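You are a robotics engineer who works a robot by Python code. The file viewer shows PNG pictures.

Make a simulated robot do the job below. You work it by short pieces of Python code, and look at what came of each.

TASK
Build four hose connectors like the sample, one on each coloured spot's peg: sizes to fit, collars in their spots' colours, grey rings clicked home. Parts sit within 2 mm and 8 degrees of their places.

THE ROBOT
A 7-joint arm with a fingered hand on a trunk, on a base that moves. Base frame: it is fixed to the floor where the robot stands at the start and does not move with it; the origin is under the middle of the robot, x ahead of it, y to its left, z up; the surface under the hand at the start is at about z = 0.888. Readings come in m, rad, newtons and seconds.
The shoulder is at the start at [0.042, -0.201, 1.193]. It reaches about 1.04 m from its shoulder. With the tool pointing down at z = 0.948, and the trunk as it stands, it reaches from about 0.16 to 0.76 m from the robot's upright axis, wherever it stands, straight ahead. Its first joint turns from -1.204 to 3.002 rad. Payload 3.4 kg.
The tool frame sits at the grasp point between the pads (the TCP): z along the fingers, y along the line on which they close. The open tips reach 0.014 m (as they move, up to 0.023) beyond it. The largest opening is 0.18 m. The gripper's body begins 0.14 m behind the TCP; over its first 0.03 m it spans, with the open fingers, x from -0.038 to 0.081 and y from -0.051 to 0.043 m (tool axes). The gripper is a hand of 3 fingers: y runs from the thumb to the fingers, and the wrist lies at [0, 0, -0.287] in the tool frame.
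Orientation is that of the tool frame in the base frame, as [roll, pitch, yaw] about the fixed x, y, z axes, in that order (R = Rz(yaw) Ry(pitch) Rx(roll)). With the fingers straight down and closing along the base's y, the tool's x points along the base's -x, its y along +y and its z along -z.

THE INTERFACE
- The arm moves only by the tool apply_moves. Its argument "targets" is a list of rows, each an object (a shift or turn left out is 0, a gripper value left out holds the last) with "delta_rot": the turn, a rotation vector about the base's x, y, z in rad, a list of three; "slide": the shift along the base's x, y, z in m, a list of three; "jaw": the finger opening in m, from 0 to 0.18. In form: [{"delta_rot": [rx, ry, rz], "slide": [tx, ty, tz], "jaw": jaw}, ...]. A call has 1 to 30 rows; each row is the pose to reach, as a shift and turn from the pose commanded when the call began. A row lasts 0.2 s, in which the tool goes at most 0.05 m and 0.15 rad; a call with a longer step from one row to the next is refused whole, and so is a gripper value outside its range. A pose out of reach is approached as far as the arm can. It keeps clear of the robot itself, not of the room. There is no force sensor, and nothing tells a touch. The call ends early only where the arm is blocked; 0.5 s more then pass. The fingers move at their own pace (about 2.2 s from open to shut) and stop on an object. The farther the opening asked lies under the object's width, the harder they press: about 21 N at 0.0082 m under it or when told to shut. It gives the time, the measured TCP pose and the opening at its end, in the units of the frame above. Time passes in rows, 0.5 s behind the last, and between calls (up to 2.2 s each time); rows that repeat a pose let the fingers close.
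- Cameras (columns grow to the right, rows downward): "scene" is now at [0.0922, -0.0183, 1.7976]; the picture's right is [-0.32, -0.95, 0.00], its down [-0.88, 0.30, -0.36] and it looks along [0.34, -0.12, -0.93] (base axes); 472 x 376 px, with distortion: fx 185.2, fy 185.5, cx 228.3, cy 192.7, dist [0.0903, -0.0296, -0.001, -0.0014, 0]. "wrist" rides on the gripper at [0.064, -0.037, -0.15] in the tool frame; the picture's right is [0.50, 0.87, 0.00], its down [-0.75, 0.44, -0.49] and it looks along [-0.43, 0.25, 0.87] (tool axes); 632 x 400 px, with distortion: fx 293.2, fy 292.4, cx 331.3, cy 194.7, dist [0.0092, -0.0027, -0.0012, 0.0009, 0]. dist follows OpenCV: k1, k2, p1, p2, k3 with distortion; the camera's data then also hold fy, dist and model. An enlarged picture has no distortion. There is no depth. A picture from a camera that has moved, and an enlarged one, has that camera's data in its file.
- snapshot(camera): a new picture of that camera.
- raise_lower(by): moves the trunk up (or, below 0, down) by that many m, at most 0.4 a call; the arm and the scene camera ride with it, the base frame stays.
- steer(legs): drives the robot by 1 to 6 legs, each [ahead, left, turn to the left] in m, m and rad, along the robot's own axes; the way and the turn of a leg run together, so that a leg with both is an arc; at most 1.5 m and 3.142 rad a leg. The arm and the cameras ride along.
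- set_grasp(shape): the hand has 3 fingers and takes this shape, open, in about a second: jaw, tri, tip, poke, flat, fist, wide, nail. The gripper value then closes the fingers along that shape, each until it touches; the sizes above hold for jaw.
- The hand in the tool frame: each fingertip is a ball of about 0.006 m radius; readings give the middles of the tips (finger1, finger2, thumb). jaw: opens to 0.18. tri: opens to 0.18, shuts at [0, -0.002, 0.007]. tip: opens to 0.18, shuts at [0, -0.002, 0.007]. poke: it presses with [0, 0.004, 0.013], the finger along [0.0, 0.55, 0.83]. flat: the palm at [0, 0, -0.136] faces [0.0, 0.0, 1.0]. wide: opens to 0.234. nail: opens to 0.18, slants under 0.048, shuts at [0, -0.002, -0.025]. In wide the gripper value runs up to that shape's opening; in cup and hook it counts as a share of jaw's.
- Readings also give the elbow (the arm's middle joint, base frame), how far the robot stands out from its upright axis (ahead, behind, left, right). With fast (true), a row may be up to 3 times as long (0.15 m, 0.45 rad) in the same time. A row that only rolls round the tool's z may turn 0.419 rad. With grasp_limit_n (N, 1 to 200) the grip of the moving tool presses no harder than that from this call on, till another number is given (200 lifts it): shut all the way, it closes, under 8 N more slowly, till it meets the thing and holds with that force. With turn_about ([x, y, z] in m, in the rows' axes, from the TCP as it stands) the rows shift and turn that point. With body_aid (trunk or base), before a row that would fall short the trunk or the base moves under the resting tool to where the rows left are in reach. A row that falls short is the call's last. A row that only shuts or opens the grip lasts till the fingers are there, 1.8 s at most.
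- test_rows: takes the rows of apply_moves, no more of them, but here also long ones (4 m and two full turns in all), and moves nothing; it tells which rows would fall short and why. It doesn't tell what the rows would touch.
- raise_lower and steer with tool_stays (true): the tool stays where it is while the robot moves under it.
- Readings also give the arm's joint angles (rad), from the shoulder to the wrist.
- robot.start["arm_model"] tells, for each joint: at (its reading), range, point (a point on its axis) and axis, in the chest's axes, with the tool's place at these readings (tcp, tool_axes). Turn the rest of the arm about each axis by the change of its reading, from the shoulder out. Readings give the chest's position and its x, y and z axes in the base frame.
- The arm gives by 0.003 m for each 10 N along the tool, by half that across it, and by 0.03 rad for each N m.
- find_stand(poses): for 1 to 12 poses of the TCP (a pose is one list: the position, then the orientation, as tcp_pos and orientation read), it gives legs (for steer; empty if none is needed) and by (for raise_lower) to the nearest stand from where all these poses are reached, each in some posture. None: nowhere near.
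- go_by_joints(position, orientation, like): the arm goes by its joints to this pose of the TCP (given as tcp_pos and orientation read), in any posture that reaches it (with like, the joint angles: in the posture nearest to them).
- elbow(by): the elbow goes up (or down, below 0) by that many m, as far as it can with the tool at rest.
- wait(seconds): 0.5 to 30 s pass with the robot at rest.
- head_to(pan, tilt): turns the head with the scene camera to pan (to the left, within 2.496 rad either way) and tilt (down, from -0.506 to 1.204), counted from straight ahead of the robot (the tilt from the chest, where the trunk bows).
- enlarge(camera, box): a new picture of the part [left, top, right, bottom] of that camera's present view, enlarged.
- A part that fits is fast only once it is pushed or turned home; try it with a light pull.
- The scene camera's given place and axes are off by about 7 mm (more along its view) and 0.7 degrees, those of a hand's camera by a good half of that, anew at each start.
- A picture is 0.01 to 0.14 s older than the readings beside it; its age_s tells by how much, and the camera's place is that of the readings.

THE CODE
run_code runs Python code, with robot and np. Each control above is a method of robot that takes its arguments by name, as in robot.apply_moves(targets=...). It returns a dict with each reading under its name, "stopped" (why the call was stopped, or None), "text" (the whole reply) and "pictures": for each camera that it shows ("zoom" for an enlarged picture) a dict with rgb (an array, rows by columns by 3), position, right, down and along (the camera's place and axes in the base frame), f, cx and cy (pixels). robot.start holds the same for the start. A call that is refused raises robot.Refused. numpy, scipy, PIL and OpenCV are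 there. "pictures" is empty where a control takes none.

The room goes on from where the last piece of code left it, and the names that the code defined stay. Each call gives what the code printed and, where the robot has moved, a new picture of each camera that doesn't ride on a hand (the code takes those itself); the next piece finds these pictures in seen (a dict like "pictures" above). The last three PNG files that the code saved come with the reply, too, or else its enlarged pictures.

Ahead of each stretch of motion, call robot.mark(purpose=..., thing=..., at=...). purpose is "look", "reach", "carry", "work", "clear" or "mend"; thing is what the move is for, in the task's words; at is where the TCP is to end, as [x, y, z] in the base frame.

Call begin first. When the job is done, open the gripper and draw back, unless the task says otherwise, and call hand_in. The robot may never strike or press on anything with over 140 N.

Request:
begin()

```text
The code runs in /workdir/runs/start0.
time_s: 0.0
tcp_pos: [0.3469, -0.3872, 1.1529]
orientation: [-3.14, 0.0, -3.141]
width: 0.18
shape: jaw
fingertips: [[0.0828, 0.0486, 0.0065], [-0.0827, 0.0476, 0.0071], [0.0005, -0.0951, 0.0074]]
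joint angles: [0.353, 2.297, -0.145, 1.937, -0.852, 1.501, 1.751]
elbow: [0.0019, -0.4888, 1.4439]
trunk travel left (down, up): [-0.3, 0.242]
robot x, y, heading: [0.0011, 0.0015, -0.002]
stands out: [0.439, 0.259, 0.24, 0.57]
chest position: [0.0232, 0.0003, 1.1943]
chest axes: [[0.9973, 0.0, -0.0735], [0.0, 1.0, -0.0004], [0.0735, 0.0004, 0.9973]]
head pan, tilt: [-0.33, 1.201]
at 0 s; pictures: scene
```

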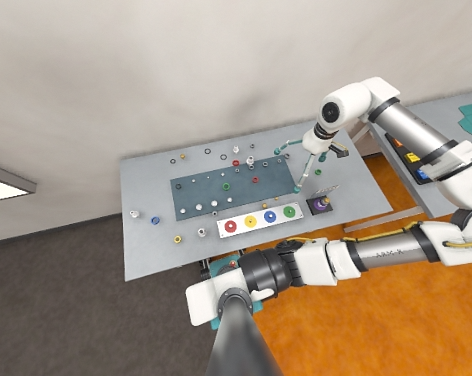

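```python
print(robot.start.keys())
for k,v in robot.start.items():
    if k not in('pictures','text'): print(k,v)
p=robot.start['pictures']['scene']
print({k:v for k,v in p.items() if k!='rgb'})
from PIL import Image
r=robot.enlarge(camera='scene',box=[115,110,365,270])
print(r['text'])
print(r['pictures']['zoom']['rgb'].shape)
```

```text
dict_keys(['stopped', 'text', 'time_s', 'tcp_pos', 'orientation', 'width', 'shape', 'fingertips', 'joint angles', 'elbow', 'trunk travel left (down, up)', 'robot x, y, heading', 'stands out', 'chest position', 'chest axes', 'head pan, tilt', 'pictures', 'arm_model'])
stopped None
time_s 0.0
tcp_pos [0.3469, -0.3872, 1.1529]
orientation [-3.14, 0.0, -3.141]
width 0.18
shape jaw
fingertips [[0.0828, 0.0486, 0.0065], [-0.0827, 0.0476, 0.0071], [0.0005, -0.0951, 0.0074]]
joint angles [0.353, 2.297, -0.145, 1.937, -0.852, 1.501, 1.751]
elbow [0.0019, -0.4888, 1.4439]
trunk travel left (down, up) [-0.3, 0.242]
robot x, y, heading [0.0011, 0.0015, -0.002]
stands out [0.439, 0.259, 0.24, 0.57]
chest position [0.0232, 0.0003, 1.1943]
chest axes [[0.9973, 0.0, -0.0735], [0.0, 1.0, -0.0004], [0.0735, 0.0004, 0.9973]]
head pan, tilt [-0.33, 1.201]
arm_model {'at': [0.35203, 2.29685, -0.14434, 1.93679, -0.85259, 1.50046, 1.75091], 'range': [[-1.15192, 2.96706], [-0.40143, 2.56563], [-2.56563, 2.56563], [0.03491, 2.51327], [-2.86234, 2.86234], [-2.00713, 2.00713], [-3.00197, 3.00197]], 'point': [[0.0183, -0.1265, -0.0006], [0.0183, -0.2015, -0.0006], [-0.0083, -0.2878, 0.0713], [-0.0392, -0.4924, 0.2467], [0.0769, -0.4956, 0.2685], [0.3027, -0.3872, 0.2683], [0.3068, -0.3872, 0.2135]], 'axis': [[0.0, -1.0, -0.0004], [-0.9382, 0.0001, -0.3461], [-0.2298, -0.748, 0.6226], [-0.1213, 0.6568, 0.7443], [0.9839, 0.1785, 0.0028], [-0.1784, 0.9839, -0.0131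], [0.0743, 0.0002, -0.9972]], 'slides': [False, False, False, False, False, False, False], 'tcp': [0.324, -0.3872, -0.0181], 'tool_axes': [[-0.9972, 0.0002, -0.0743], [0.0002, 1.0, 0.0002], [0.0743, 0.0002, -0.9972]]}
{'position': array([ 0.0922, -0.0183,  1.7976]), 'right': array([-3.235e-01, -9.462e-01,  9.000e-04]), 'down': array([-0.8825,  0.3014, -0.3612]), 'along': array([ 0.3415, -0.1176, -0.9325]), 'f': 185.2, 'cx': 228.3, 'cy': 192.7, 'fy': 185.5, 'dist': array([ 0.0903, -0.0296, -0.001 , -0.0014,  0.    ]), 'model': 'radial', 'age_s': 0.047}
1.95 times; it has an f, cx and cy of its own
(376, 472, 3)
at 0 s; pictures: 002_zoom.png
```

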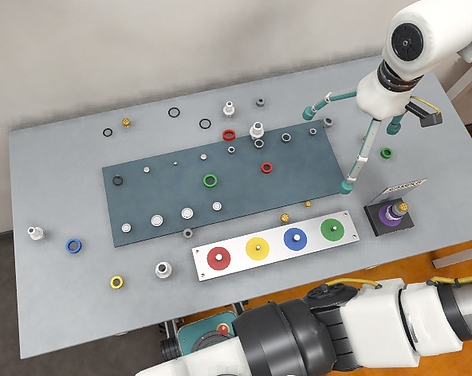

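```python
import cv2
def zoom(box,name,cam='scene',s=2):
    r=robot.enlarge(camera=cam,box=box)
    p=r['pictures']['zoom']
    im=cv2.resize(p['rgb'],None,fx=s,fy=s,interpolation=cv2.INTER_CUBIC)
    Image.fromarray(im).save(name)
    print(name,r['text'].split('\n')[0])
    return p
Z={}
Z['samp']=zoom([295,175,350,225],'samp.png')
Z['board']=zoom([210,190,310,250],'board.png')
Z['ur']=zoom([215,135,300,195],'ur.png')
print({k:v for k,v in Z['samp'].items() if k!='rgb'})
```

```text
samp.png 7.63 times; it has an f, cx and cy of its own
board.png 4.77 times; it has an f, cx and cy of its own
ur.png 5.60 times; it has an f, cx and cy of its own
{'position': array([ 0.0922, -0.0183,  1.7976]), 'right': array([-3.235e-01, -9.462e-01,  9.000e-04]), 'down': array([-0.8825,  0.3014, -0.3612]), 'along': array([ 0.3415, -0.1176, -0.9325]), 'f': 1413.8, 'cx': -467.5, 'cy': 133.0, 'age_s': 0.047}
at 0 s; pictures: samp.png, board.png, ur.png
```

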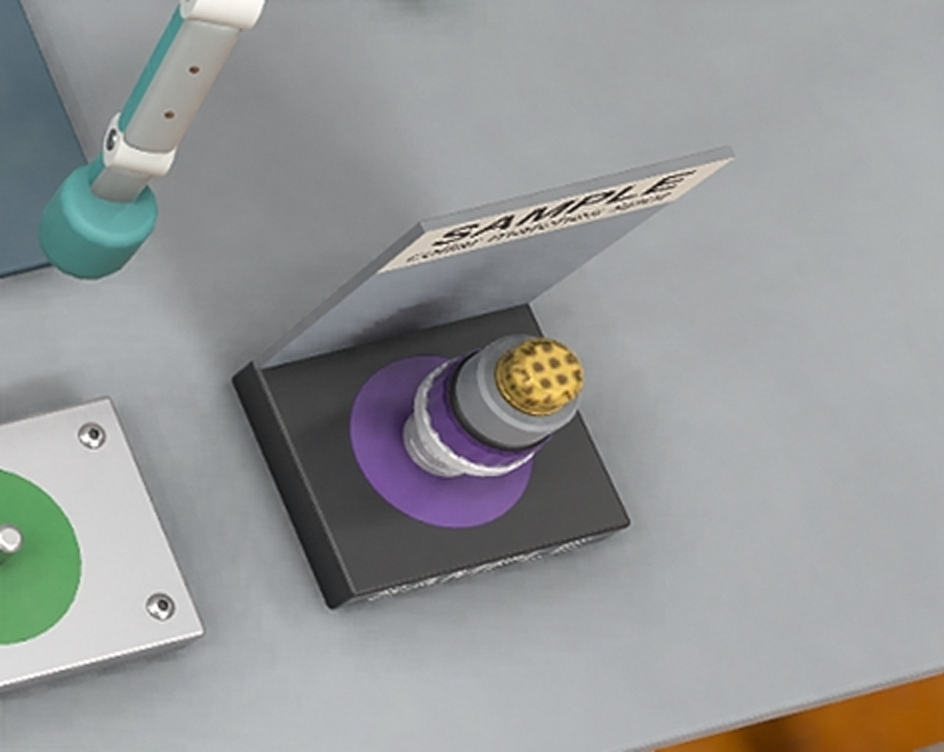

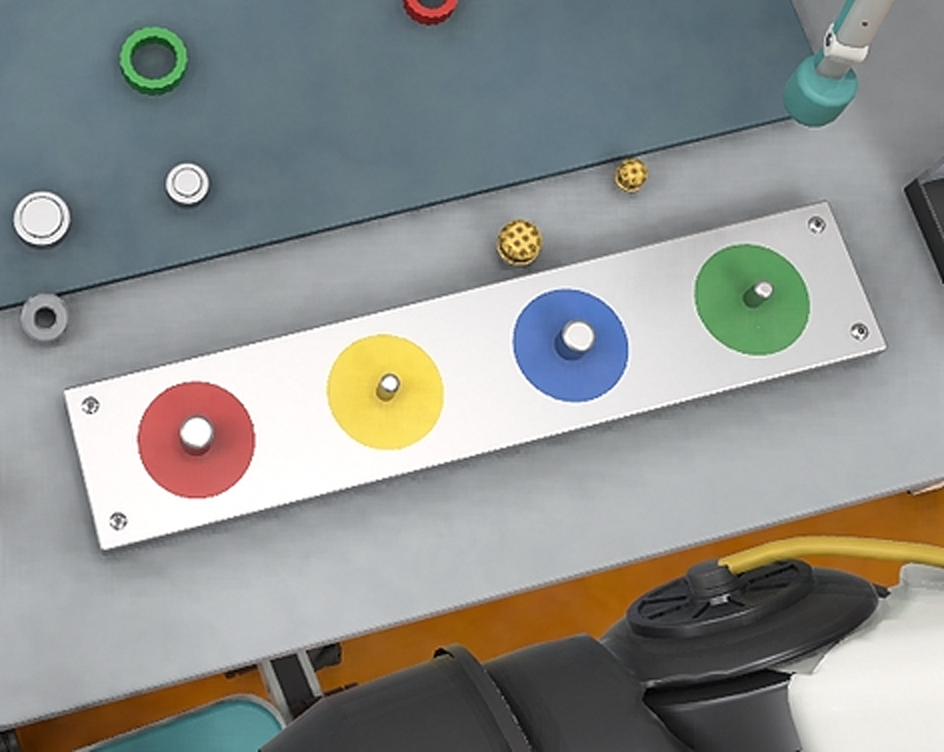

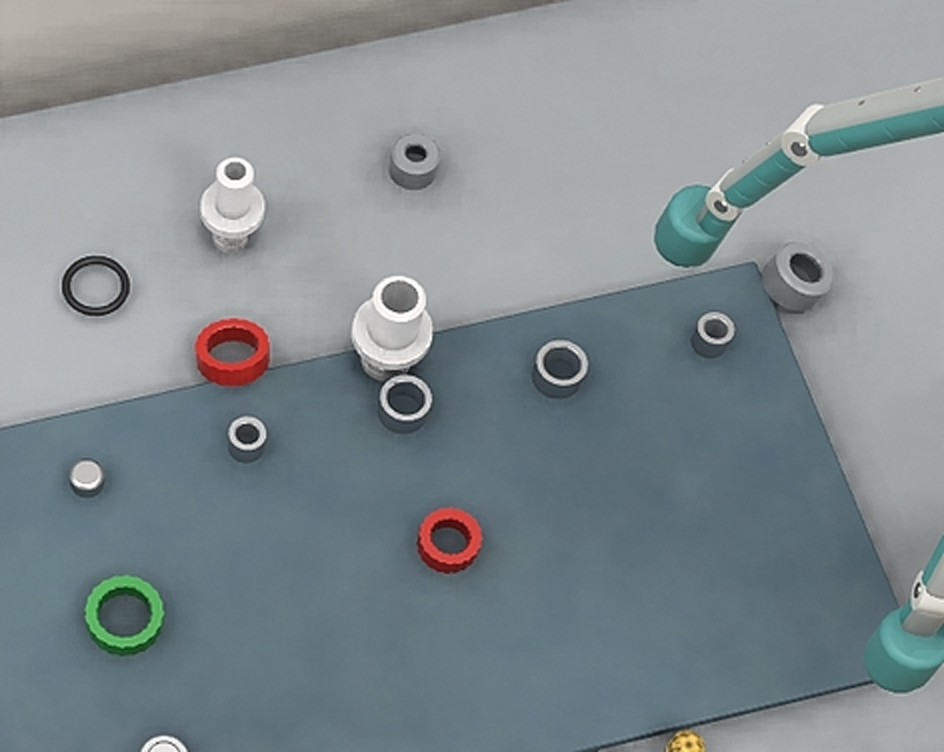

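```python
Z['ul']=zoom([160,140,240,200],'ul.png')
Z['ll']=zoom([165,190,240,250],'ll.png')
Z['l']=zoom([122,195,197,255],'l.png')
```

```text
ul.png 5.96 times; it has an f, cx and cy of its own
ll.png 6.33 times; it has an f, cx and cy of its own
l.png 6.35 times; it has an f, cx and cy of its own
at 0 s; pictures: ul.png, ll.png, l.png
```

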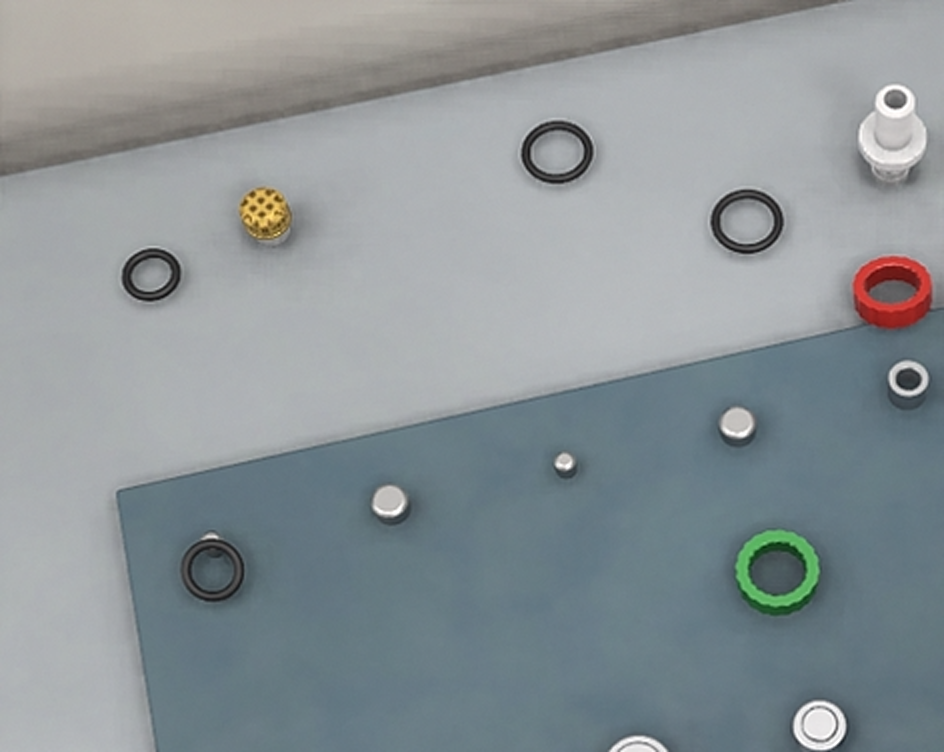

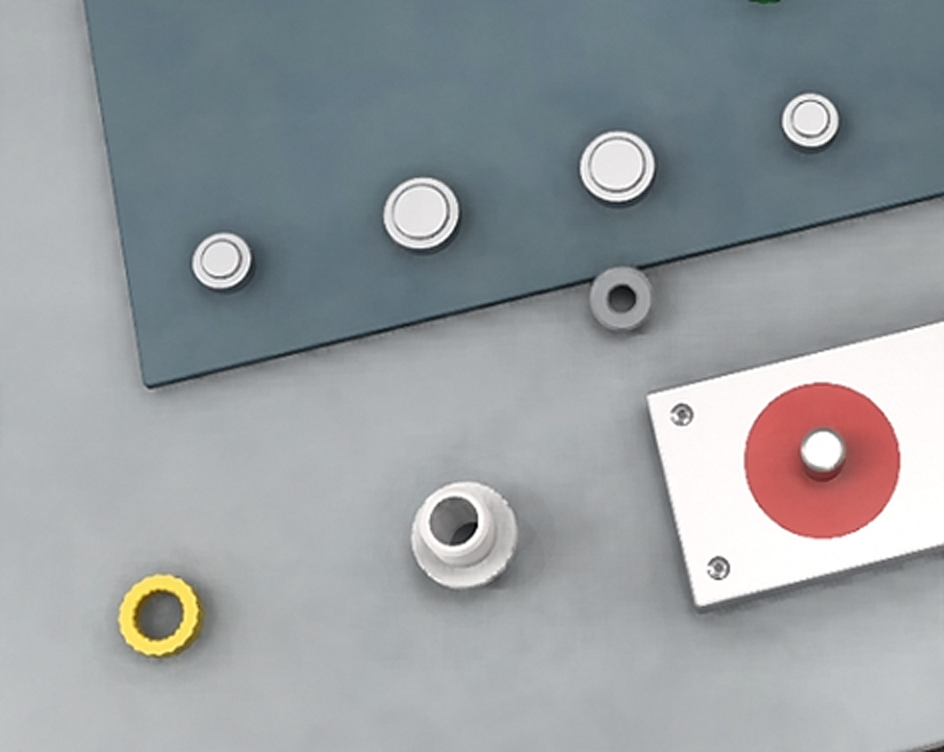

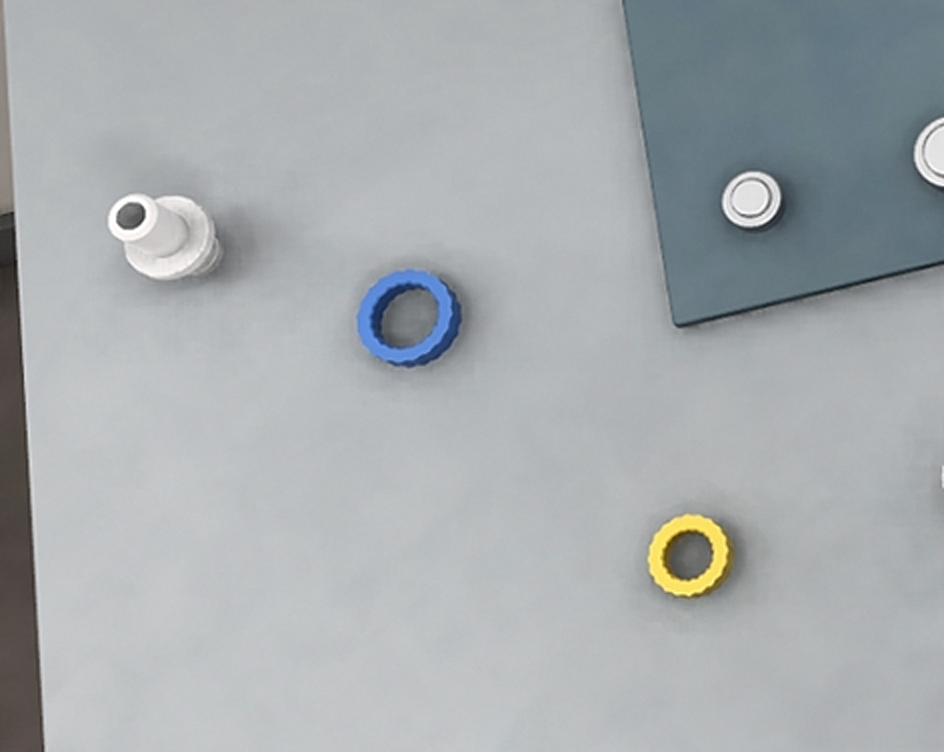

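```python
r=robot.snapshot(camera='wrist')
p=r['pictures']['wrist']; W0=p
print({k:v for k,v in p.items() if k!='rgb'})
Image.fromarray(cv2.resize(p['rgb'],None,fx=2,fy=2,interpolation=cv2.INTER_CUBIC)).save('w0.png')
Z['r']=zoom([285,140,360,200],'r.png')
```

```text
{'position': array([ 0.2828, -0.422 ,  1.3024]), 'right': array([-0.5006,  0.8656,  0.0009]), 'down': array([0.7544, 0.4358, 0.491 ]), 'along': array([ 0.4246,  0.2465, -0.8712]), 'f': 293.2, 'cx': 331.3, 'cy': 194.7, 'fy': 292.4, 'dist': array([ 0.0092, -0.0027, -0.0012,  0.0009,  0.    ]), 'model': 'radial', 'age_s': 0.048}
r.png 6.36 times; it has an f, cx and cy of its own
at 0 s; pictures: w0.png, r.png
```

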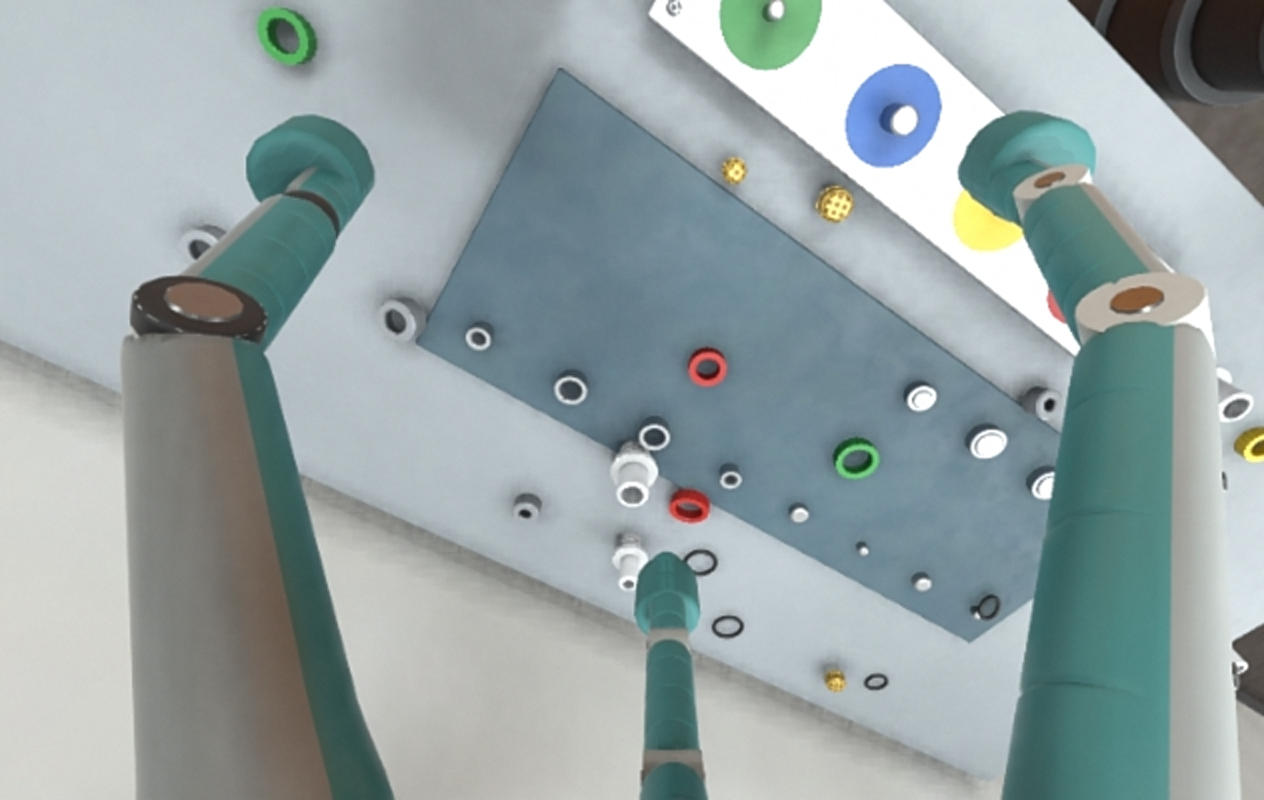

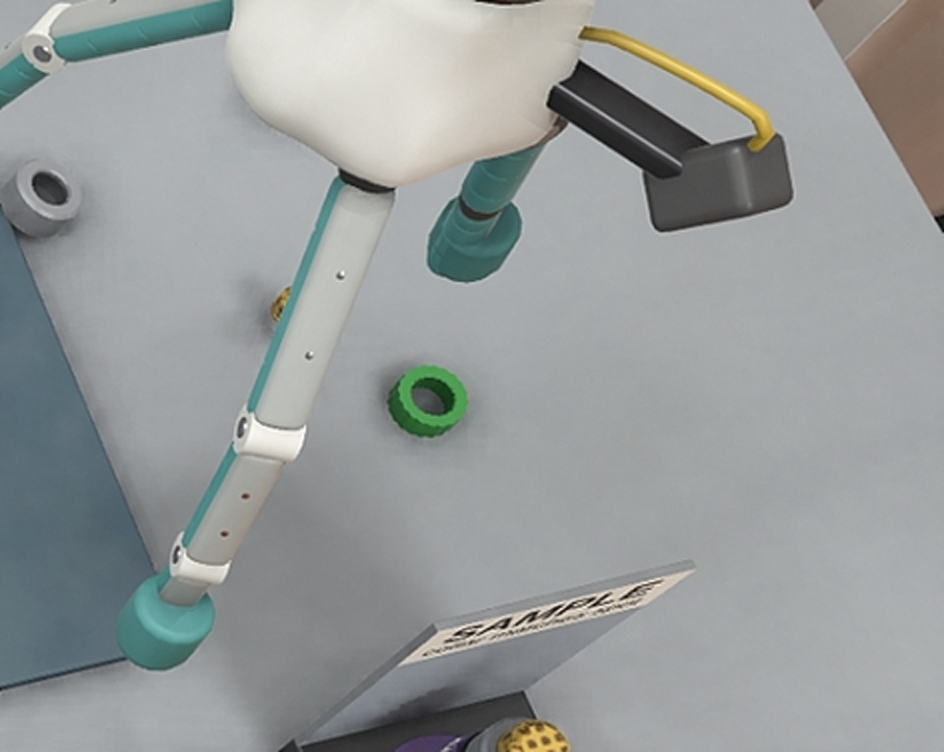

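```python
from scipy.spatial.transform import Rotation as Rot
def ray(p,u,v,s=1):
    # u,v in picture px scaled by s (resized picture)
    if s!=1: u=(u+0.5)/s-0.5; v=(v+0.5)/s-0.5
    fy=p.get('fy',p['f'])
    if p.get('dist') is not None and np.any(p.get('dist')):
        K=np.array([[p['f'],0,p['cx']],[0,fy,p['cy']],[0,0,1]])
        x,y=cv2.undistortPoints(np.array([[[u,v]]],float),K,np.array(p['dist']))[0,0]
    else:
        x=(u-p['cx'])/p['f']; y=(v-p['cy'])/fy
    d=x*np.array(p['right'])+y*np.array(p['down'])+np.array(p['along'])
    return np.array(p['position']),d/np.linalg.norm(d)
def onz(p,u,v,z,s=1):
    o,d=ray(p,u,v,s); return o+d*(z-o[2])/d[2]
def tri(rays):
    A=np.zeros((3,3));b=np.zeros(3)
    for o,d in rays:
        M=np.eye(3)-np.outer(d,d);A+=M;b+=M@o
    X=np.linalg.solve(A,b)
    return X,[float(np.linalg.norm(np.cross(X-o,d))) for o,d in rays]
np.set_printoptions(precision=4,suppress=True,linewidth=160)
L={'bodyL1':('ur',398,295,0.94),'bodyS1':('ur',235,172,0.94),'redL':('ur',232,343,0.898),'redS':('ur',450,535,0.9),'greenL':('ur',124,610,0.9),
'greyS1':('ur',415,153,0.9),'greyL1':('ur',805,268,0.9),'oL1':('ur',96,285,0.89),'oL2':('ul',557,151,0.89),'oS1':('ul',151,274,0.89),'oS2':('ul',212,570,0.893),
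'capA':('ul',264,205,0.905),'capB':('board',519,240,0.905),'capC':('board',632,173,0.905),'capD':('r',290,305,0.905),'greenS':('r',432,396,0.9),
'greyS2':('ll',620,297,0.9),'bodyL2':('ll',453,520,0.94),'yellowS':('ll',159,614,0.9),'blueL':('l',407,316,0.9),'bodyS2':('l',131,216,0.94),
'pegR':('board',196,432,0.92),'pegY':('board',389,383,0.92),'pegB':('board',578,336,0.92),'pegG':('board',764,290,0.92),'sample':('samp',545,372,0.96)}
for k,(z,u,v,h) in L.items(): print(k,onz(Z[z],u,v,h,2))
Z['w1']=zoom([280,205,385,305],'w1.png','wrist')
Z['w2']=zoom([320,0,480,120],'w2.png','wrist')
Z['w3']=zoom([80,0,240,180],'w3.png','wrist')
```

```text
bodyL1 [ 0.5563 -0.3032  0.94  ]
bodyS1 [ 0.647 -0.253  0.94 ]
redL [ 0.5799 -0.2291  0.898 ]
redS [ 0.4465 -0.2917  0.9   ]
greenL [ 0.4599 -0.1321  0.9   ]
greyS1 [ 0.6539 -0.3556  0.9   ]
greyL1 [ 0.5264 -0.516   0.9   ]
oL1 [ 0.6382 -0.1772  0.89  ]
oL2 [ 0.7048 -0.1023  0.89  ]
oS1 [0.7013 0.0981 0.89  ]
oS2 [0.5424 0.1056 0.893 ]
capA [0.7106 0.0377 0.905 ]
capB [ 0.2955 -0.2804  0.905 ]
capC [ 0.3105 -0.3523  0.905 ]
capD [ 0.4374 -0.5863  0.905 ]
greenS [ 0.38   -0.6263  0.9   ]
greyS2 [ 0.3381 -0.0306  0.9   ]
bodyL2 [0.2672 0.0521 0.94  ]
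yellowS [0.2773 0.1692 0.9   ]
blueL [0.4006 0.2511 0.9   ]
bodyS2 [0.4581 0.3299 0.94  ]
pegR [ 0.2518 -0.0847  0.92  ]
pegY [ 0.2438 -0.1847  0.92  ]
pegB [ 0.2353 -0.2845  0.92  ]
pegG [ 0.2266 -0.3846  0.92  ]
sample [ 0.2156 -0.5511  0.96  ]
w1.png 3.95 times; it has an f, cx and cy of its own
w2.png 3.31 times; it has an f, cx and cy of its own
w3.png 2.20 times; it has an f, cx and cy of its own
at 0 s; pictures: w1.png, w2.png, w3.png
```

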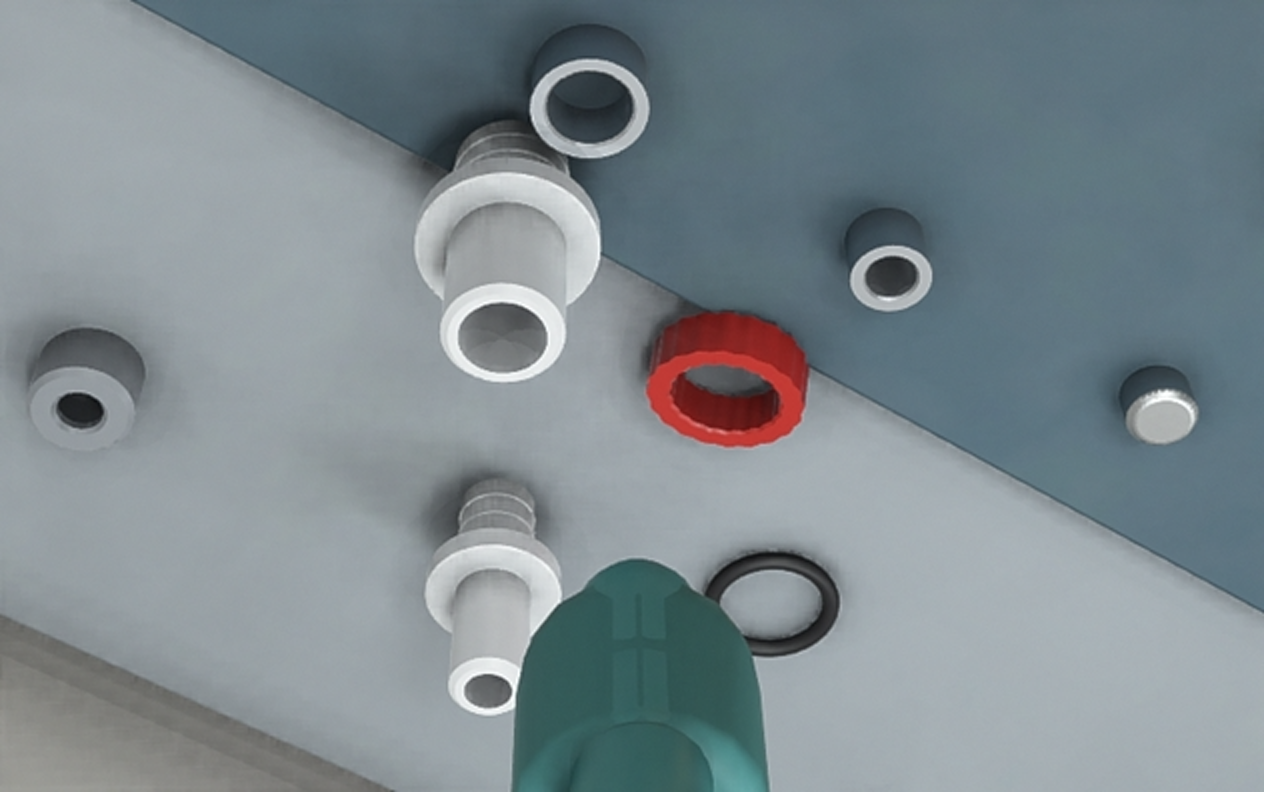

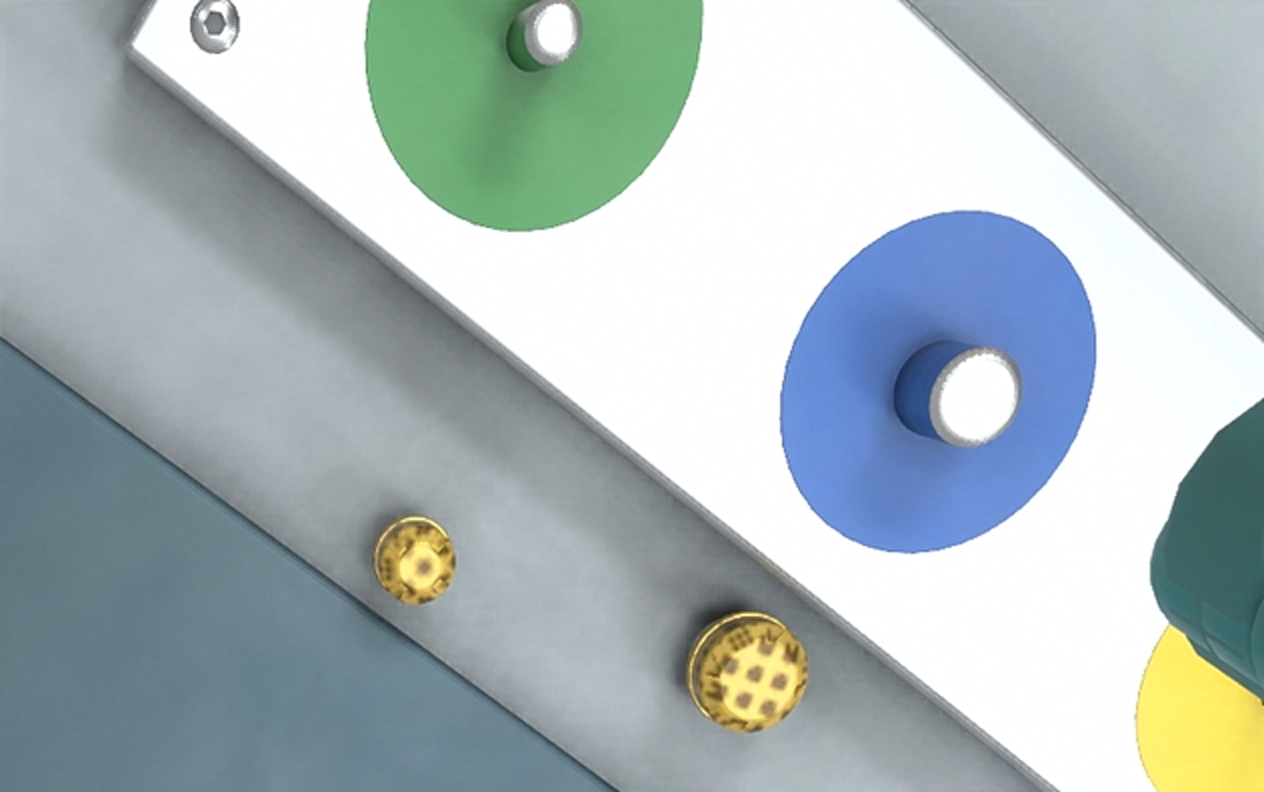

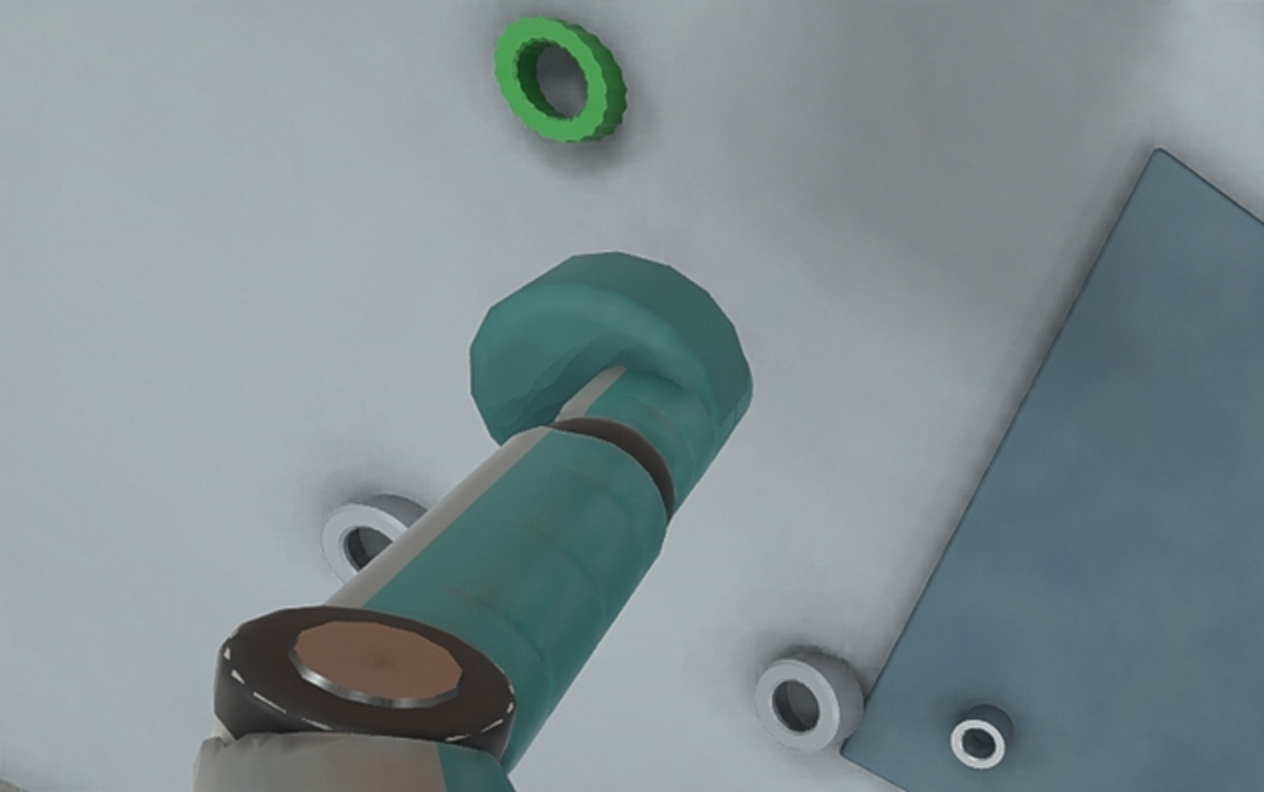

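```python
P0={k:onz(Z[z],u,v,h,2) for k,(z,u,v,h) in L.items()}
tcp0=np.array(robot.start['tcp_pos'])
for k,x in P0.items():
    out=[]
    for yaw in (0,):
        t=robot.test_rows(targets=[{'slide':list(map(float,x-tcp0+[0,0,0.1])),'delta_rot':[0,0,yaw]},{'slide':list(map(float,x-tcp0)),'delta_rot':[0,0,yaw]}])
        print(k,x,t['text'][:400].replace('\n',' | '))
```

```text
bodyL1 [ 0.5563 -0.3032  0.94  ] every row is in reach | fingertips at the last pose, as now bent (base frame): [[0.472, -0.255, 0.933], [0.638, -0.255, 0.933], [0.555, -0.399, 0.933]]
bodyS1 [ 0.647 -0.253  0.94 ] every row is in reach | fingertips at the last pose, as now bent (base frame): [[0.563, -0.204, 0.933], [0.729, -0.205, 0.933], [0.646, -0.348, 0.933]]
redL [ 0.5799 -0.2291  0.898 ] every row is in reach | fingertips at the last pose, as now bent (base frame): [[0.496, -0.181, 0.891], [0.662, -0.181, 0.891], [0.579, -0.325, 0.891]]
redS [ 0.4465 -0.2917  0.9   ] every row is in reach | fingertips at the last pose, as now bent (base frame): [[0.362, -0.243, 0.893], [0.528, -0.243, 0.893], [0.445, -0.387, 0.893]]
greenL [ 0.4599 -0.1321  0.9   ] every row is in reach | fingertips at the last pose, as now bent (base frame): [[0.376, -0.084, 0.893], [0.542, -0.084, 0.893], [0.459, -0.228, 0.893]]
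greyS1 [ 0.6539 -0.3556  0.9   ] every row is in reach | fingertips at the last pose, as now bent (base frame): [[0.57, -0.307, 0.893], [0.736, -0.307, 0.893], [0.653, -0.451, 0.893]]
greyL1 [ 0.5264 -0.516   0.9   ] every row is in reach | fingertips at the last pose, as now bent (base frame): [[0.442, -0.467, 0.893], [0.608, -0.468, 0.893], [0.525, -0.611, 0.893]]
oL1 [ 0.6382 -0.1772  0.89  ] would fall short: row 2 (row 2: joint 1, 2 at its end (1 is at the shoulder); short by 0.013 m and 0.0 rad; another posture of the arm reaches the last pose; with body_aid the robot looks for a place from which the rows are in reach) | fingertips at the last pose, as now bent (base frame): [[0.554, -0.129, 0.883], [0.72, -0.129, 0.883], [0.637, -0.273, 0.883]]
oL2 [ 0.7048 -0.1023  0.89  ] would fall short: row 1, 2 (row 1: joint 1, 2 at its end (1 is at the shoulder); short by 0.092 m and 0.0 rad; another posture of the arm reaches the last pose; with body_aid the robot looks for a place from which the rows are in reach) | fingertips at the last pose, as now bent (base frame): [[0.621, -0.054, 0.883], [0.787, -0.054, 0.883], [0.704, -0.198, 0.883]]
oS1 [0.7013 0.0981 0.89  ] would fall short: row 1, 2 (row 1: joint 1, 2 at its end (1 is at the shoulder); short by 0.244 m and 0.0 rad; another posture of the arm reaches the last pose; with body_aid the robot looks for a place from which the rows are in reach) | fingertips at the last pose, as now bent (base frame): [[0.617, 0.147, 0.883], [0.783, 0.147, 0.883], [0.7, 0.003, 0.883]]
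oS2 [0.5424 0.1056 0.893 ] would fall short: row 1, 2 (row 1: joint 1, 2 at its end (1 is at the shoulder); short by 0.176 m and 0.0 rad; another posture of the arm reaches the last pose; with body_aid the robot looks for a place from which the rows are in reach) | fingertips at the last pose, as now bent (base frame): [[0.458, 0.154, 0.886], [0.624, 0.154, 0.886], [0.541, 0.01, 0.886]]
capA [0.7106 0.0377 0.905 ] would fall short: row 1, 2 (row 1: joint 1, 2 at its end (1 is at the shoulder); short by 0.201 m and 0.0 rad; another posture of the arm reaches the last pose; with body_aid the robot looks for a place from which the rows are in reach) | fingertips at the last pose, as now bent (base frame): [[0.626, 0.086, 0.898], [0.792, 0.086, 0.898], [0.709, -0.058, 0.898]]
capB [ 0.2955 -0.2804  0.905 ] every row is in reach | fingertips at the last pose, as now bent (base frame): [[0.211, -0.232, 0.898], [0.377, -0.232, 0.898], [0.294, -0.376, 0.898]]
capC [ 0.3105 -0.3523  0.905 ] every row is in reach | fingertips at the last pose, as now bent (base frame): [[0.226, -0.304, 0.898], [0.392, -0.304, 0.898], [0.309, -0.448, 0.898]]
capD [ 0.4374 -0.5863  0.905 ] every row is in reach | fingertips at the last pose, as now bent (base frame): [[0.353, -0.538, 0.898], [0.519, -0.538, 0.898], [0.436, -0.682, 0.898]]
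greenS [ 0.38   -0.6263  0.9   ] every row is in reach | fingertips at the last pose, as now bent (base frame): [[0.296, -0.578, 0.893], [0.462, -0.578, 0.893], [0.379, -0.722, 0.893]]
greyS2 [ 0.3381 -0.0306  0.9   ] would fall short: row 1, 2 (row 1: joint 2, 7 at its end (1 is at the shoulder); short by 0.009 m and 0.0 rad; another posture of the arm reaches the last pose; with body_aid the robot looks for a place from which the rows are in reach) | fingertips at the last pose, as now bent (base frame): [[0.254, 0.018, 0.893], [0.42, 0.018, 0.893], [0.337, -0.126, 0.893]]
bodyL2 [0.2672 0.0521 0.94  ] would fall short: row 1, 2 (row 1: joint 2, 7 at its end (1 is at the shoulder); short by 0.095 m and 0.0 rad; another posture of the arm reaches the last pose; with body_aid the robot looks for a place from which the rows are in reach) | fingertips at the last pose, as now bent (base frame): [[0.183, 0.101, 0.933], [0.349, 0.101, 0.933], [0.266, -0.043, 0.933]]
yellowS [0.2773 0.1692 0.9   ] would fall short: row 1, 2 (row 1: joint 2, 7 at its end (1 is at the shoulder); short by 0.215 m and 0.0 rad; another posture of the arm reaches the last pose; with body_aid the robot looks for a place from which the rows are in reach) | fingertips at the last pose, as now bent (base frame): [[0.193, 0.218, 0.893], [0.359, 0.218, 0.893], [0.276, 0.074, 0.893]]
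blueL [0.4006 0.2511 0.9   ] would fall short: row 1, 2 (row 1: joint 2 at its end (1 is at the shoulder); short by 0.29 m and 0.0 rad; another posture of the arm reaches the last pose; with body_aid the robot looks for a place from which the rows are in reach) | fingertips at the last pose, as now bent (base frame): [[0.316, 0.3, 0.893], [0.482, 0.3, 0.893], [0.399, 0.156, 0.893]]
bodyS2 [0.4581 0.3299 0.94  ] would fall short: row 1, 2 (row 1: joint 2 at its end (1 is at the shoulder); short by 0.374 m and 0.0 rad; another posture of the arm reaches the last pose; with body_aid the robot looks for a place from which the rows are in reach) | fingertips at the last pose, as now bent (base frame): [[0.374, 0.378, 0.933], [0.54, 0.378, 0.933], [0.457, 0.234, 0.933]]
pegR [ 0.2518 -0.0847  0.92  ] would fall short: row 2 (row 2: joint 2, 4, 7 at its end (1 is at the shoulder); short by 0.061 m and 0.0 rad; another posture of the arm reaches the last pose; with body_aid the robot looks for a place from which the rows are in reach) | fingertips at the last pose, as now bent (base frame): [[0.168, -0.036, 0.913], [0.334, -0.036, 0.913], [0.251, -0.18, 0.913]]
pegY [ 0.2438 -0.1847  0.92  ] would fall short: row 1, 2 (row 1: joint 4 at its end (1 is at the shoulder); short by 0.009 m and 0.0 rad; the last pose is in reach with the trunk moved by 0.1 m; with body_aid the robot looks for a place from which the rows are in reach) | fingertips at the last pose, as now bent (base frame): [[0.16, -0.136, 0.913], [0.326, -0.136, 0.913], [0.243, -0.28, 0.913]]
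pegB [ 0.2353 -0.2845  0.92  ] would fall short: row 2 (row 2: joint 4 at its end (1 is at the shoulder); short by 0.071 m and 0.0 rad; the last pose is in reach with the trunk moved by 0.1 m; with body_aid the robot looks for a place from which the rows are in reach) | fingertips at the last pose, as now bent (base frame): [[0.151, -0.236, 0.913], [0.317, -0.236, 0.913], [0.234, -0.38, 0.913]]
pegG [ 0.2266 -0.3846  0.92  ] every row is in reach | fingertips at the last pose, as now bent (base frame): [[0.142, -0.336, 0.913], [0.308, -0.336, 0.913], [0.225, -0.48, 0.913]]
sample [ 0.2156 -0.5511  0.96  ] every row is in reach | fingertips at the last pose, as now bent (base frame): [[0.131, -0.503, 0.953], [0.297, -0.503, 0.953], [0.214, -0.647, 0.953]]
at 0 s; pictures: scene
```

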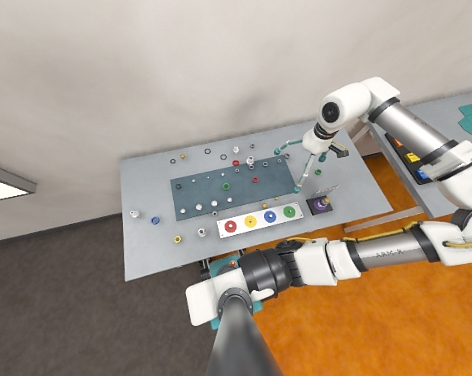

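```python
AM=robot.start['arm_model']
q0=np.array(AM['at']); RNG=np.array(AM['range']); PT=np.array(AM['point']); AX=np.array(AM['axis']); AX/=np.linalg.norm(AX,axis=1)[:,None]
T0=np.array(AM['tcp']); R0=np.array(AM['tool_axes']).T
def rodr(a,t):
    K=np.array([[0,-a[2],a[1]],[a[2],0,-a[0]],[-a[1],a[0],0]]);return np.eye(3)+np.sin(t)*K+(1-np.cos(t))*K@K
def fk(q):
    R=np.eye(3);t=np.zeros(3);pts=[];axs=[]
    for i in range(7):
        pts.append(R@PT[i]+t);axs.append(R@AX[i])
        Ri=rodr(AX[i],q[i]-q0[i]); ti=PT[i]-Ri@PT[i]
        t=R@ti+t; R=R@Ri
    return R@T0+t,R@R0,np.array(pts),np.array(axs)
p,R,pts,axs=fk(np.zeros(7)); print(p,R,pts,axs,sep='\n')
poses=[list(map(float,x))+[np.pi,0,np.pi] for k,x in P0.items()]
names=list(P0)
def fs(ks):
    r=robot.find_stand(poses=[list(map(float,P0[k]))+[np.pi,0,np.pi] for k in ks]); print(ks,r['text'][:300])
fs(['pegR','pegY','pegB','pegG'])
fs(['pegR','pegY','pegB','pegG','bodyS2','capA','oS1','greenS','capD','blueL','yellowS'])
fs(['pegR','pegY','pegB','pegG','bodyS2','capA','oS1','blueL','yellowS','bodyL2'])
```

```text
[ 0.0195 -0.2674 -1.0279]
[[ 0.      1.      0.0013]
 [ 1.     -0.0001  0.0004]
 [ 0.0004  0.0013 -1.    ]]
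[[ 0.0183 -0.1265 -0.0006]
 [ 0.0183 -0.2015 -0.0006]
 [ 0.0184 -0.2015 -0.116 ]
 [ 0.0509 -0.2014 -0.3853]
 [ 0.0189 -0.2014 -0.4991]
 [ 0.0192 -0.2676 -0.7407]
 [ 0.0193 -0.2676 -0.7956]]
[[ 0.     -1.     -0.0004]
 [-1.     -0.     -0.0014]
 [ 0.0013  0.0004 -1.    ]
 [-0.0001 -1.     -0.0003]
 [ 0.0014  0.0004 -1.    ]
 [-0.0001 -1.     -0.0004]
 [ 0.0013  0.0004 -1.    ]]
['pegR', 'pegY', 'pegB', 'pegG'] legs: [[-0.075, 0.0, 0.0]]
by: 0.0
['pegR', 'pegY', 'pegB', 'pegG', 'bodyS2', 'capA', 'oS1', 'greenS', 'capD', 'blueL', 'yellowS'] legs: [[0.075, 0.075, 0.0]]
by: 0.2
['pegR', 'pegY', 'pegB', 'pegG', 'bodyS2', 'capA', 'oS1', 'blueL', 'yellowS', 'bodyL2'] legs: [[-0.075, 0.15, 0.0], [0.0, 0.0, 0.524]]
by: -0.2
at 0 s; pictures: scene
```

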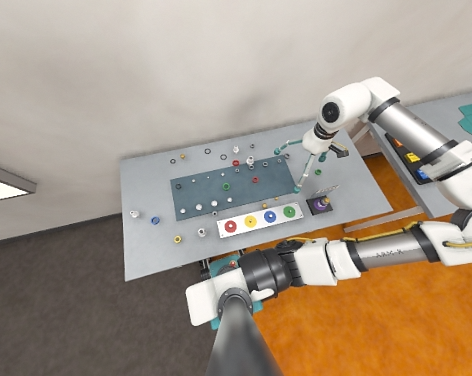

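```python
S0=robot.start['pictures']['scene']
for uv in [(125,281),(393,211),(120,160),(300,122),(380,125)]: print(uv,onz(S0,*uv,0.888))
from scipy.optimize import least_squares
CH_p=np.array(robot.start['chest position']); CH_R=np.array(robot.start['chest axes']).T
def armfam(pw_base,chp,chR,n=72):
    # tool straight down; returns feasible joint sets over joint-3 values (yaw is free)
    tgt=chR.T@(pw_base-chp); zt=chR.T@np.array([0,0,-1.])
    sols=[]
    q=q0.copy()
    def res(x,q3):
        qq=np.array([x[0],x[1],q3,x[2],x[3],x[4],0]);p,R,_,_=fk(qq)
        return np.r_[p-tgt,0.3*(R[:,2]-zt)]
    idx=[0,1,3,4,5]
    for q3 in np.arange(-2.4,2.5,0.4):
        for init in ([0.5,1.5,1.5,-1,1.4],[1.2,0.6,1.5,1.,-1.4],[0.5,1.0,1.5,-1.5,1.4],[0,2.2,1.5,-0.8,1.4]):
            s=least_squares(res,init,args=(q3,),bounds=(RNG[idx,0],RNG[idx,1]),max_nfev=30)
            if s.cost<1e-7:
                x=s.x;qq=np.array([x[0],x[1],q3,x[2],x[3],x[4],0])
                if not any(np.abs(qq-s_).max()<0.02 for s_ in sols): sols.append(qq)
    return sols
import time
t=time.time()
for k in ['pegR','pegG','bodyS2','oS1','greenS']:
    print(k)
    for q in armfam(P0[k],CH_p+[0,0.15,0.2],CH_R): print('  ',q, CH_R@fk(q)[2][3]+CH_p+[0,0.15,0.2])
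print(time.time()-t)
```

```text
(125, 281) [0.1833 0.4191 0.888 ]
(393, 211) [ 0.0761 -0.8593  0.888 ]
(120, 160) [0.7976 0.3655 0.888 ]
(300, 122) [ 0.7166 -0.6892  0.888 ]
(380, 125) [ 0.5378 -1.1037  0.888 ]
pegR
   [ 1.7809  1.1222 -2.4     2.3819 -2.0832  1.0604  0.    ] [ 0.2292 -0.3886  1.3945]
   [ 1.435   1.2466 -2.      2.3833 -2.0976  1.2084  0.    ] [ 0.1855 -0.4067  1.3482]
   [ 1.0711  1.288  -1.6     2.3852 -2.1148  1.3042  0.    ] [ 0.1569 -0.4118  1.3168]
   [ 0.7041  1.2844 -1.2     2.3875 -2.1349  1.3887  0.    ] [ 0.1318 -0.4119  1.2884]
   [ 0.3442  1.2334 -0.8     2.3911 -2.1644  1.487   0.    ] [ 0.1029 -0.4067  1.2548]
   [ 0.0117  1.0908 -0.4     2.3989 -2.2245  1.6397  0.    ] [ 0.0594 -0.3867  1.2022]
   [-0.2289  0.7113 -0.      2.4267 -2.4126  1.9305  0.    ] [-0.0144 -0.3024  1.1046]
   [-1.1127  2.3157  0.4     2.3846 -2.1078  0.799   0.    ] [ 0.3027 -0.3256  1.4667]
pegG
   [ 2.0601  2.1724 -2.4     2.2821  1.0757 -1.3795  0.    ] [-0.1319 -0.3806  1.2896]
   [ 1.5     1.9496 -2.      1.9191 -1.7259  1.0261  0.    ] [-0.0747 -0.4195  1.3955]
   [ 1.3589  1.96   -2.      2.288   1.1554 -0.99    0.    ] [-0.0768 -0.4182  1.4129]
   [ 0.9046  1.896  -1.6     1.9166 -1.5999  0.8053  0.    ] [-0.0279 -0.426   1.454 ]
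   [ 0.7981  1.927  -1.6     2.2886  1.1639 -0.7757  0.    ] [-0.0286 -0.423   1.4697]
   [ 0.3126  1.9333 -1.2     1.9179 -1.4527  0.5883  0.    ] [ 0.0267 -0.4216  1.5006]
   [ 0.2135  1.9835 -1.2     2.2857  1.1233 -0.5353  0.    ] [ 0.0349 -0.4157  1.5198]
   [ 1.039  -0.0767  1.6     1.9518 -0.9801 -1.7192  0.    ] [ 0.3587 -0.0538  1.1724]
   [ 1.3326 -0.0346  2.      2.2801  2.0933  1.4615  0.    ] [ 0.4044 -0.0672  1.2619]
   [ 1.5304  0.0836  2.      1.9239 -1.307  -1.2224  0.    ] [ 0.4185 -0.1125  1.3363]
   [2.0862 0.4382 2.4    2.2866 2.0121 0.5544 0.    ] [ 0.3579 -0.2342  1.5165]
bodyS2
   [ 1.8793 -0.2354 -2.4     1.334  -0.9974  0.824   0.    ] [0.4058 0.0595 1.4557]
   [ 2.0353 -0.3566 -2.4     1.6856  2.0414 -0.6309  0.    ] [0.3767 0.1033 1.5054]
   [ 1.6166 -0.0686 -2.      1.3031 -1.4785  1.1522  0.    ] [0.4228 0.0042 1.3689]
   [ 1.633  -0.0421 -2.      1.7066  1.4981 -1.1477  0.    ] [ 0.4244 -0.006   1.3751]
   [ 1.3334  0.0035 -1.6     1.3106 -1.8637  1.4644  0.    ] [ 0.4076 -0.0206  1.2741]
   [ 1.2321  0.0344 -1.6     1.6903  1.158  -1.5781  0.    ] [ 0.3945 -0.0325  1.2374]
   [ 1.0413 -0.021  -1.2     1.3465 -2.2531  1.748   0.    ] [ 0.3645 -0.0133  1.1845]
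   [ 0.8325 -0.0809 -1.2     1.6394  0.7259 -1.9316  0.    ] [0.3124 0.0097 1.1242]
   [ 0.7451 -0.1543 -0.8     1.4231 -2.7338  1.9835  0.    ] [0.2936 0.0306 1.1117]
oS1
   [ 1.5619  0.0826 -2.4     0.6303 -0.8825  1.0461  0.    ] [ 0.4234 -0.0615  1.3375]
   [ 1.6714  0.0268 -2.4     1.0073  2.124  -0.9178  0.    ] [ 0.4271 -0.04    1.3796]
   [ 1.4581  0.1361 -2.      0.5937 -1.2889  1.1675  0.    ] [ 0.4175 -0.0746  1.3084]
   [ 1.513   0.1661 -2.      1.0433  1.69   -1.1176  0.    ] [ 0.4207 -0.0862  1.3292]
   [ 1.3484  0.1581 -1.6     0.5872 -1.6727  1.2876  0.    ] [ 0.4095 -0.0802  1.2796]
   [ 1.3182  0.2077 -1.6     1.0383  1.3405 -1.3294  0.    ] [ 0.4041 -0.0993  1.2692]
   [ 1.2344  0.1491 -1.2     0.6073 -2.047   1.4059  0.    ] [ 0.3992 -0.0789  1.25  ]
   [ 1.1297  0.1545 -1.2     1.0043  0.9982 -1.5173  0.    ] [ 0.3822 -0.0809  1.2135]
   [ 1.1198  0.1042 -0.8     0.6531 -2.4229  1.5203  0.    ] [ 0.3861 -0.0684  1.2193]
   [ 0.9875  0.0177 -0.8     0.9381  0.6162 -1.6496  0.    ] [ 0.3603 -0.035   1.1753]
   [ 1.0134  0.0144 -0.4     0.7247 -2.8128  1.6214  0.    ] [ 0.3699 -0.0443  1.1896]
   [ 0.9255 -0.1621 -0.4     0.8444  0.1983 -1.6897  0.    ] [0.3454 0.0232 1.1663]
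   [ 0.9429 -0.3265 -0.      0.7497 -0.2088 -1.6452  0.    ] [0.3408 0.0722 1.1821]
greenS
   [ 1.5662  1.3589 -2.4     0.738  -0.8256  0.9997  0.    ] [ 0.1412 -0.4228  1.3609]
   [ 1.7665  1.3715 -2.4     1.1148  1.9562 -0.9606  0.    ] [ 0.1408 -0.4241  1.3808]
   [ 1.3147  1.3831 -2.      0.7174 -0.994   1.0546  0.    ] [ 0.132  -0.4238  1.3473]
   [ 1.4729  1.4163 -2.      1.1244  1.8299 -1.0258  0.    ] [ 0.1257 -0.4269  1.3642]
   [ 1.0495  1.3875 -1.6     0.7036 -1.1419  1.1053  0.    ] [ 0.125  -0.4237  1.3347]
   [ 1.1501  1.4302 -1.6     1.1288  1.7436 -1.0759  0.    ] [ 0.1163 -0.4277  1.351 ]
   [ 0.7911  1.3738 -1.2     0.6936 -1.2931  1.159   0.    ] [ 0.1189 -0.4227  1.3213]
   [ 0.8241  1.4237 -1.2     1.1313  1.6643 -1.1252  0.    ] [ 0.1085 -0.4275  1.3375]
   [ 0.5616  1.3385 -0.8     0.6873 -1.4706  1.2238  0.    ] [ 0.1132 -0.4204  1.305 ]
   [ 0.5169  1.3923 -0.8     1.1324  1.5687 -1.1879  0.    ] [ 0.1006 -0.4258  1.3199]
   [ 0.3887  1.2727 -0.4     0.688  -1.701   1.3098  0.    ] [ 0.1083 -0.4154  1.2829]
   [ 0.2728  1.3109 -0.4     1.1295  1.4156 -1.2921  0.    ] [ 0.0924 -0.4199  1.2896]
   [ 0.3002  1.1667 -0.      0.7045 -2.0097  1.425   0.    ] [ 0.1068 -0.405   1.2523]
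   [ 0.2037  1.1161 -0.      1.1066  1.1047 -1.493   0.    ] [ 0.0953 -0.3969  1.2291]
   [ 0.3113  1.0162  0.4     0.7514 -2.4095  1.5656  0.    ] [ 0.1156 -0.3849  1.2129]
   [ 0.4042  0.8215  0.4     1.0156  0.5422 -1.716   0.    ] [ 0.1517 -0.3415  1.1629]
   [ 0.7009  0.6253  0.8     0.8739 -0.0934 -1.7251  0.    ] [ 0.235  -0.2951  1.1642]
   [ 0.9625  0.5527  1.2     0.7637 -0.6497 -1.5917  0.    ] [ 0.291  -0.2787  1.2053]
   [ 1.1867  0.5525  1.6     0.7021 -1.1555 -1.4161  0.    ] [ 0.3198 -0.2805  1.2547]
   [ 1.3875  0.6002  2.      0.6867 -1.6546 -1.2299  0.    ] [ 0.3292 -0.2927  1.3034]
   [1.7933 0.8099 2.4    1.0806 0.8976 0.851  0.    ] [ 0.2916 -0.3449  1.4064]
   [ 1.5786  0.6906  2.4     0.7214 -2.1873 -1.0413  0.    ] [ 0.322  -0.3131  1.3506]
4.812976121902466
at 0 s; pictures: none, as the robot has not moved
```

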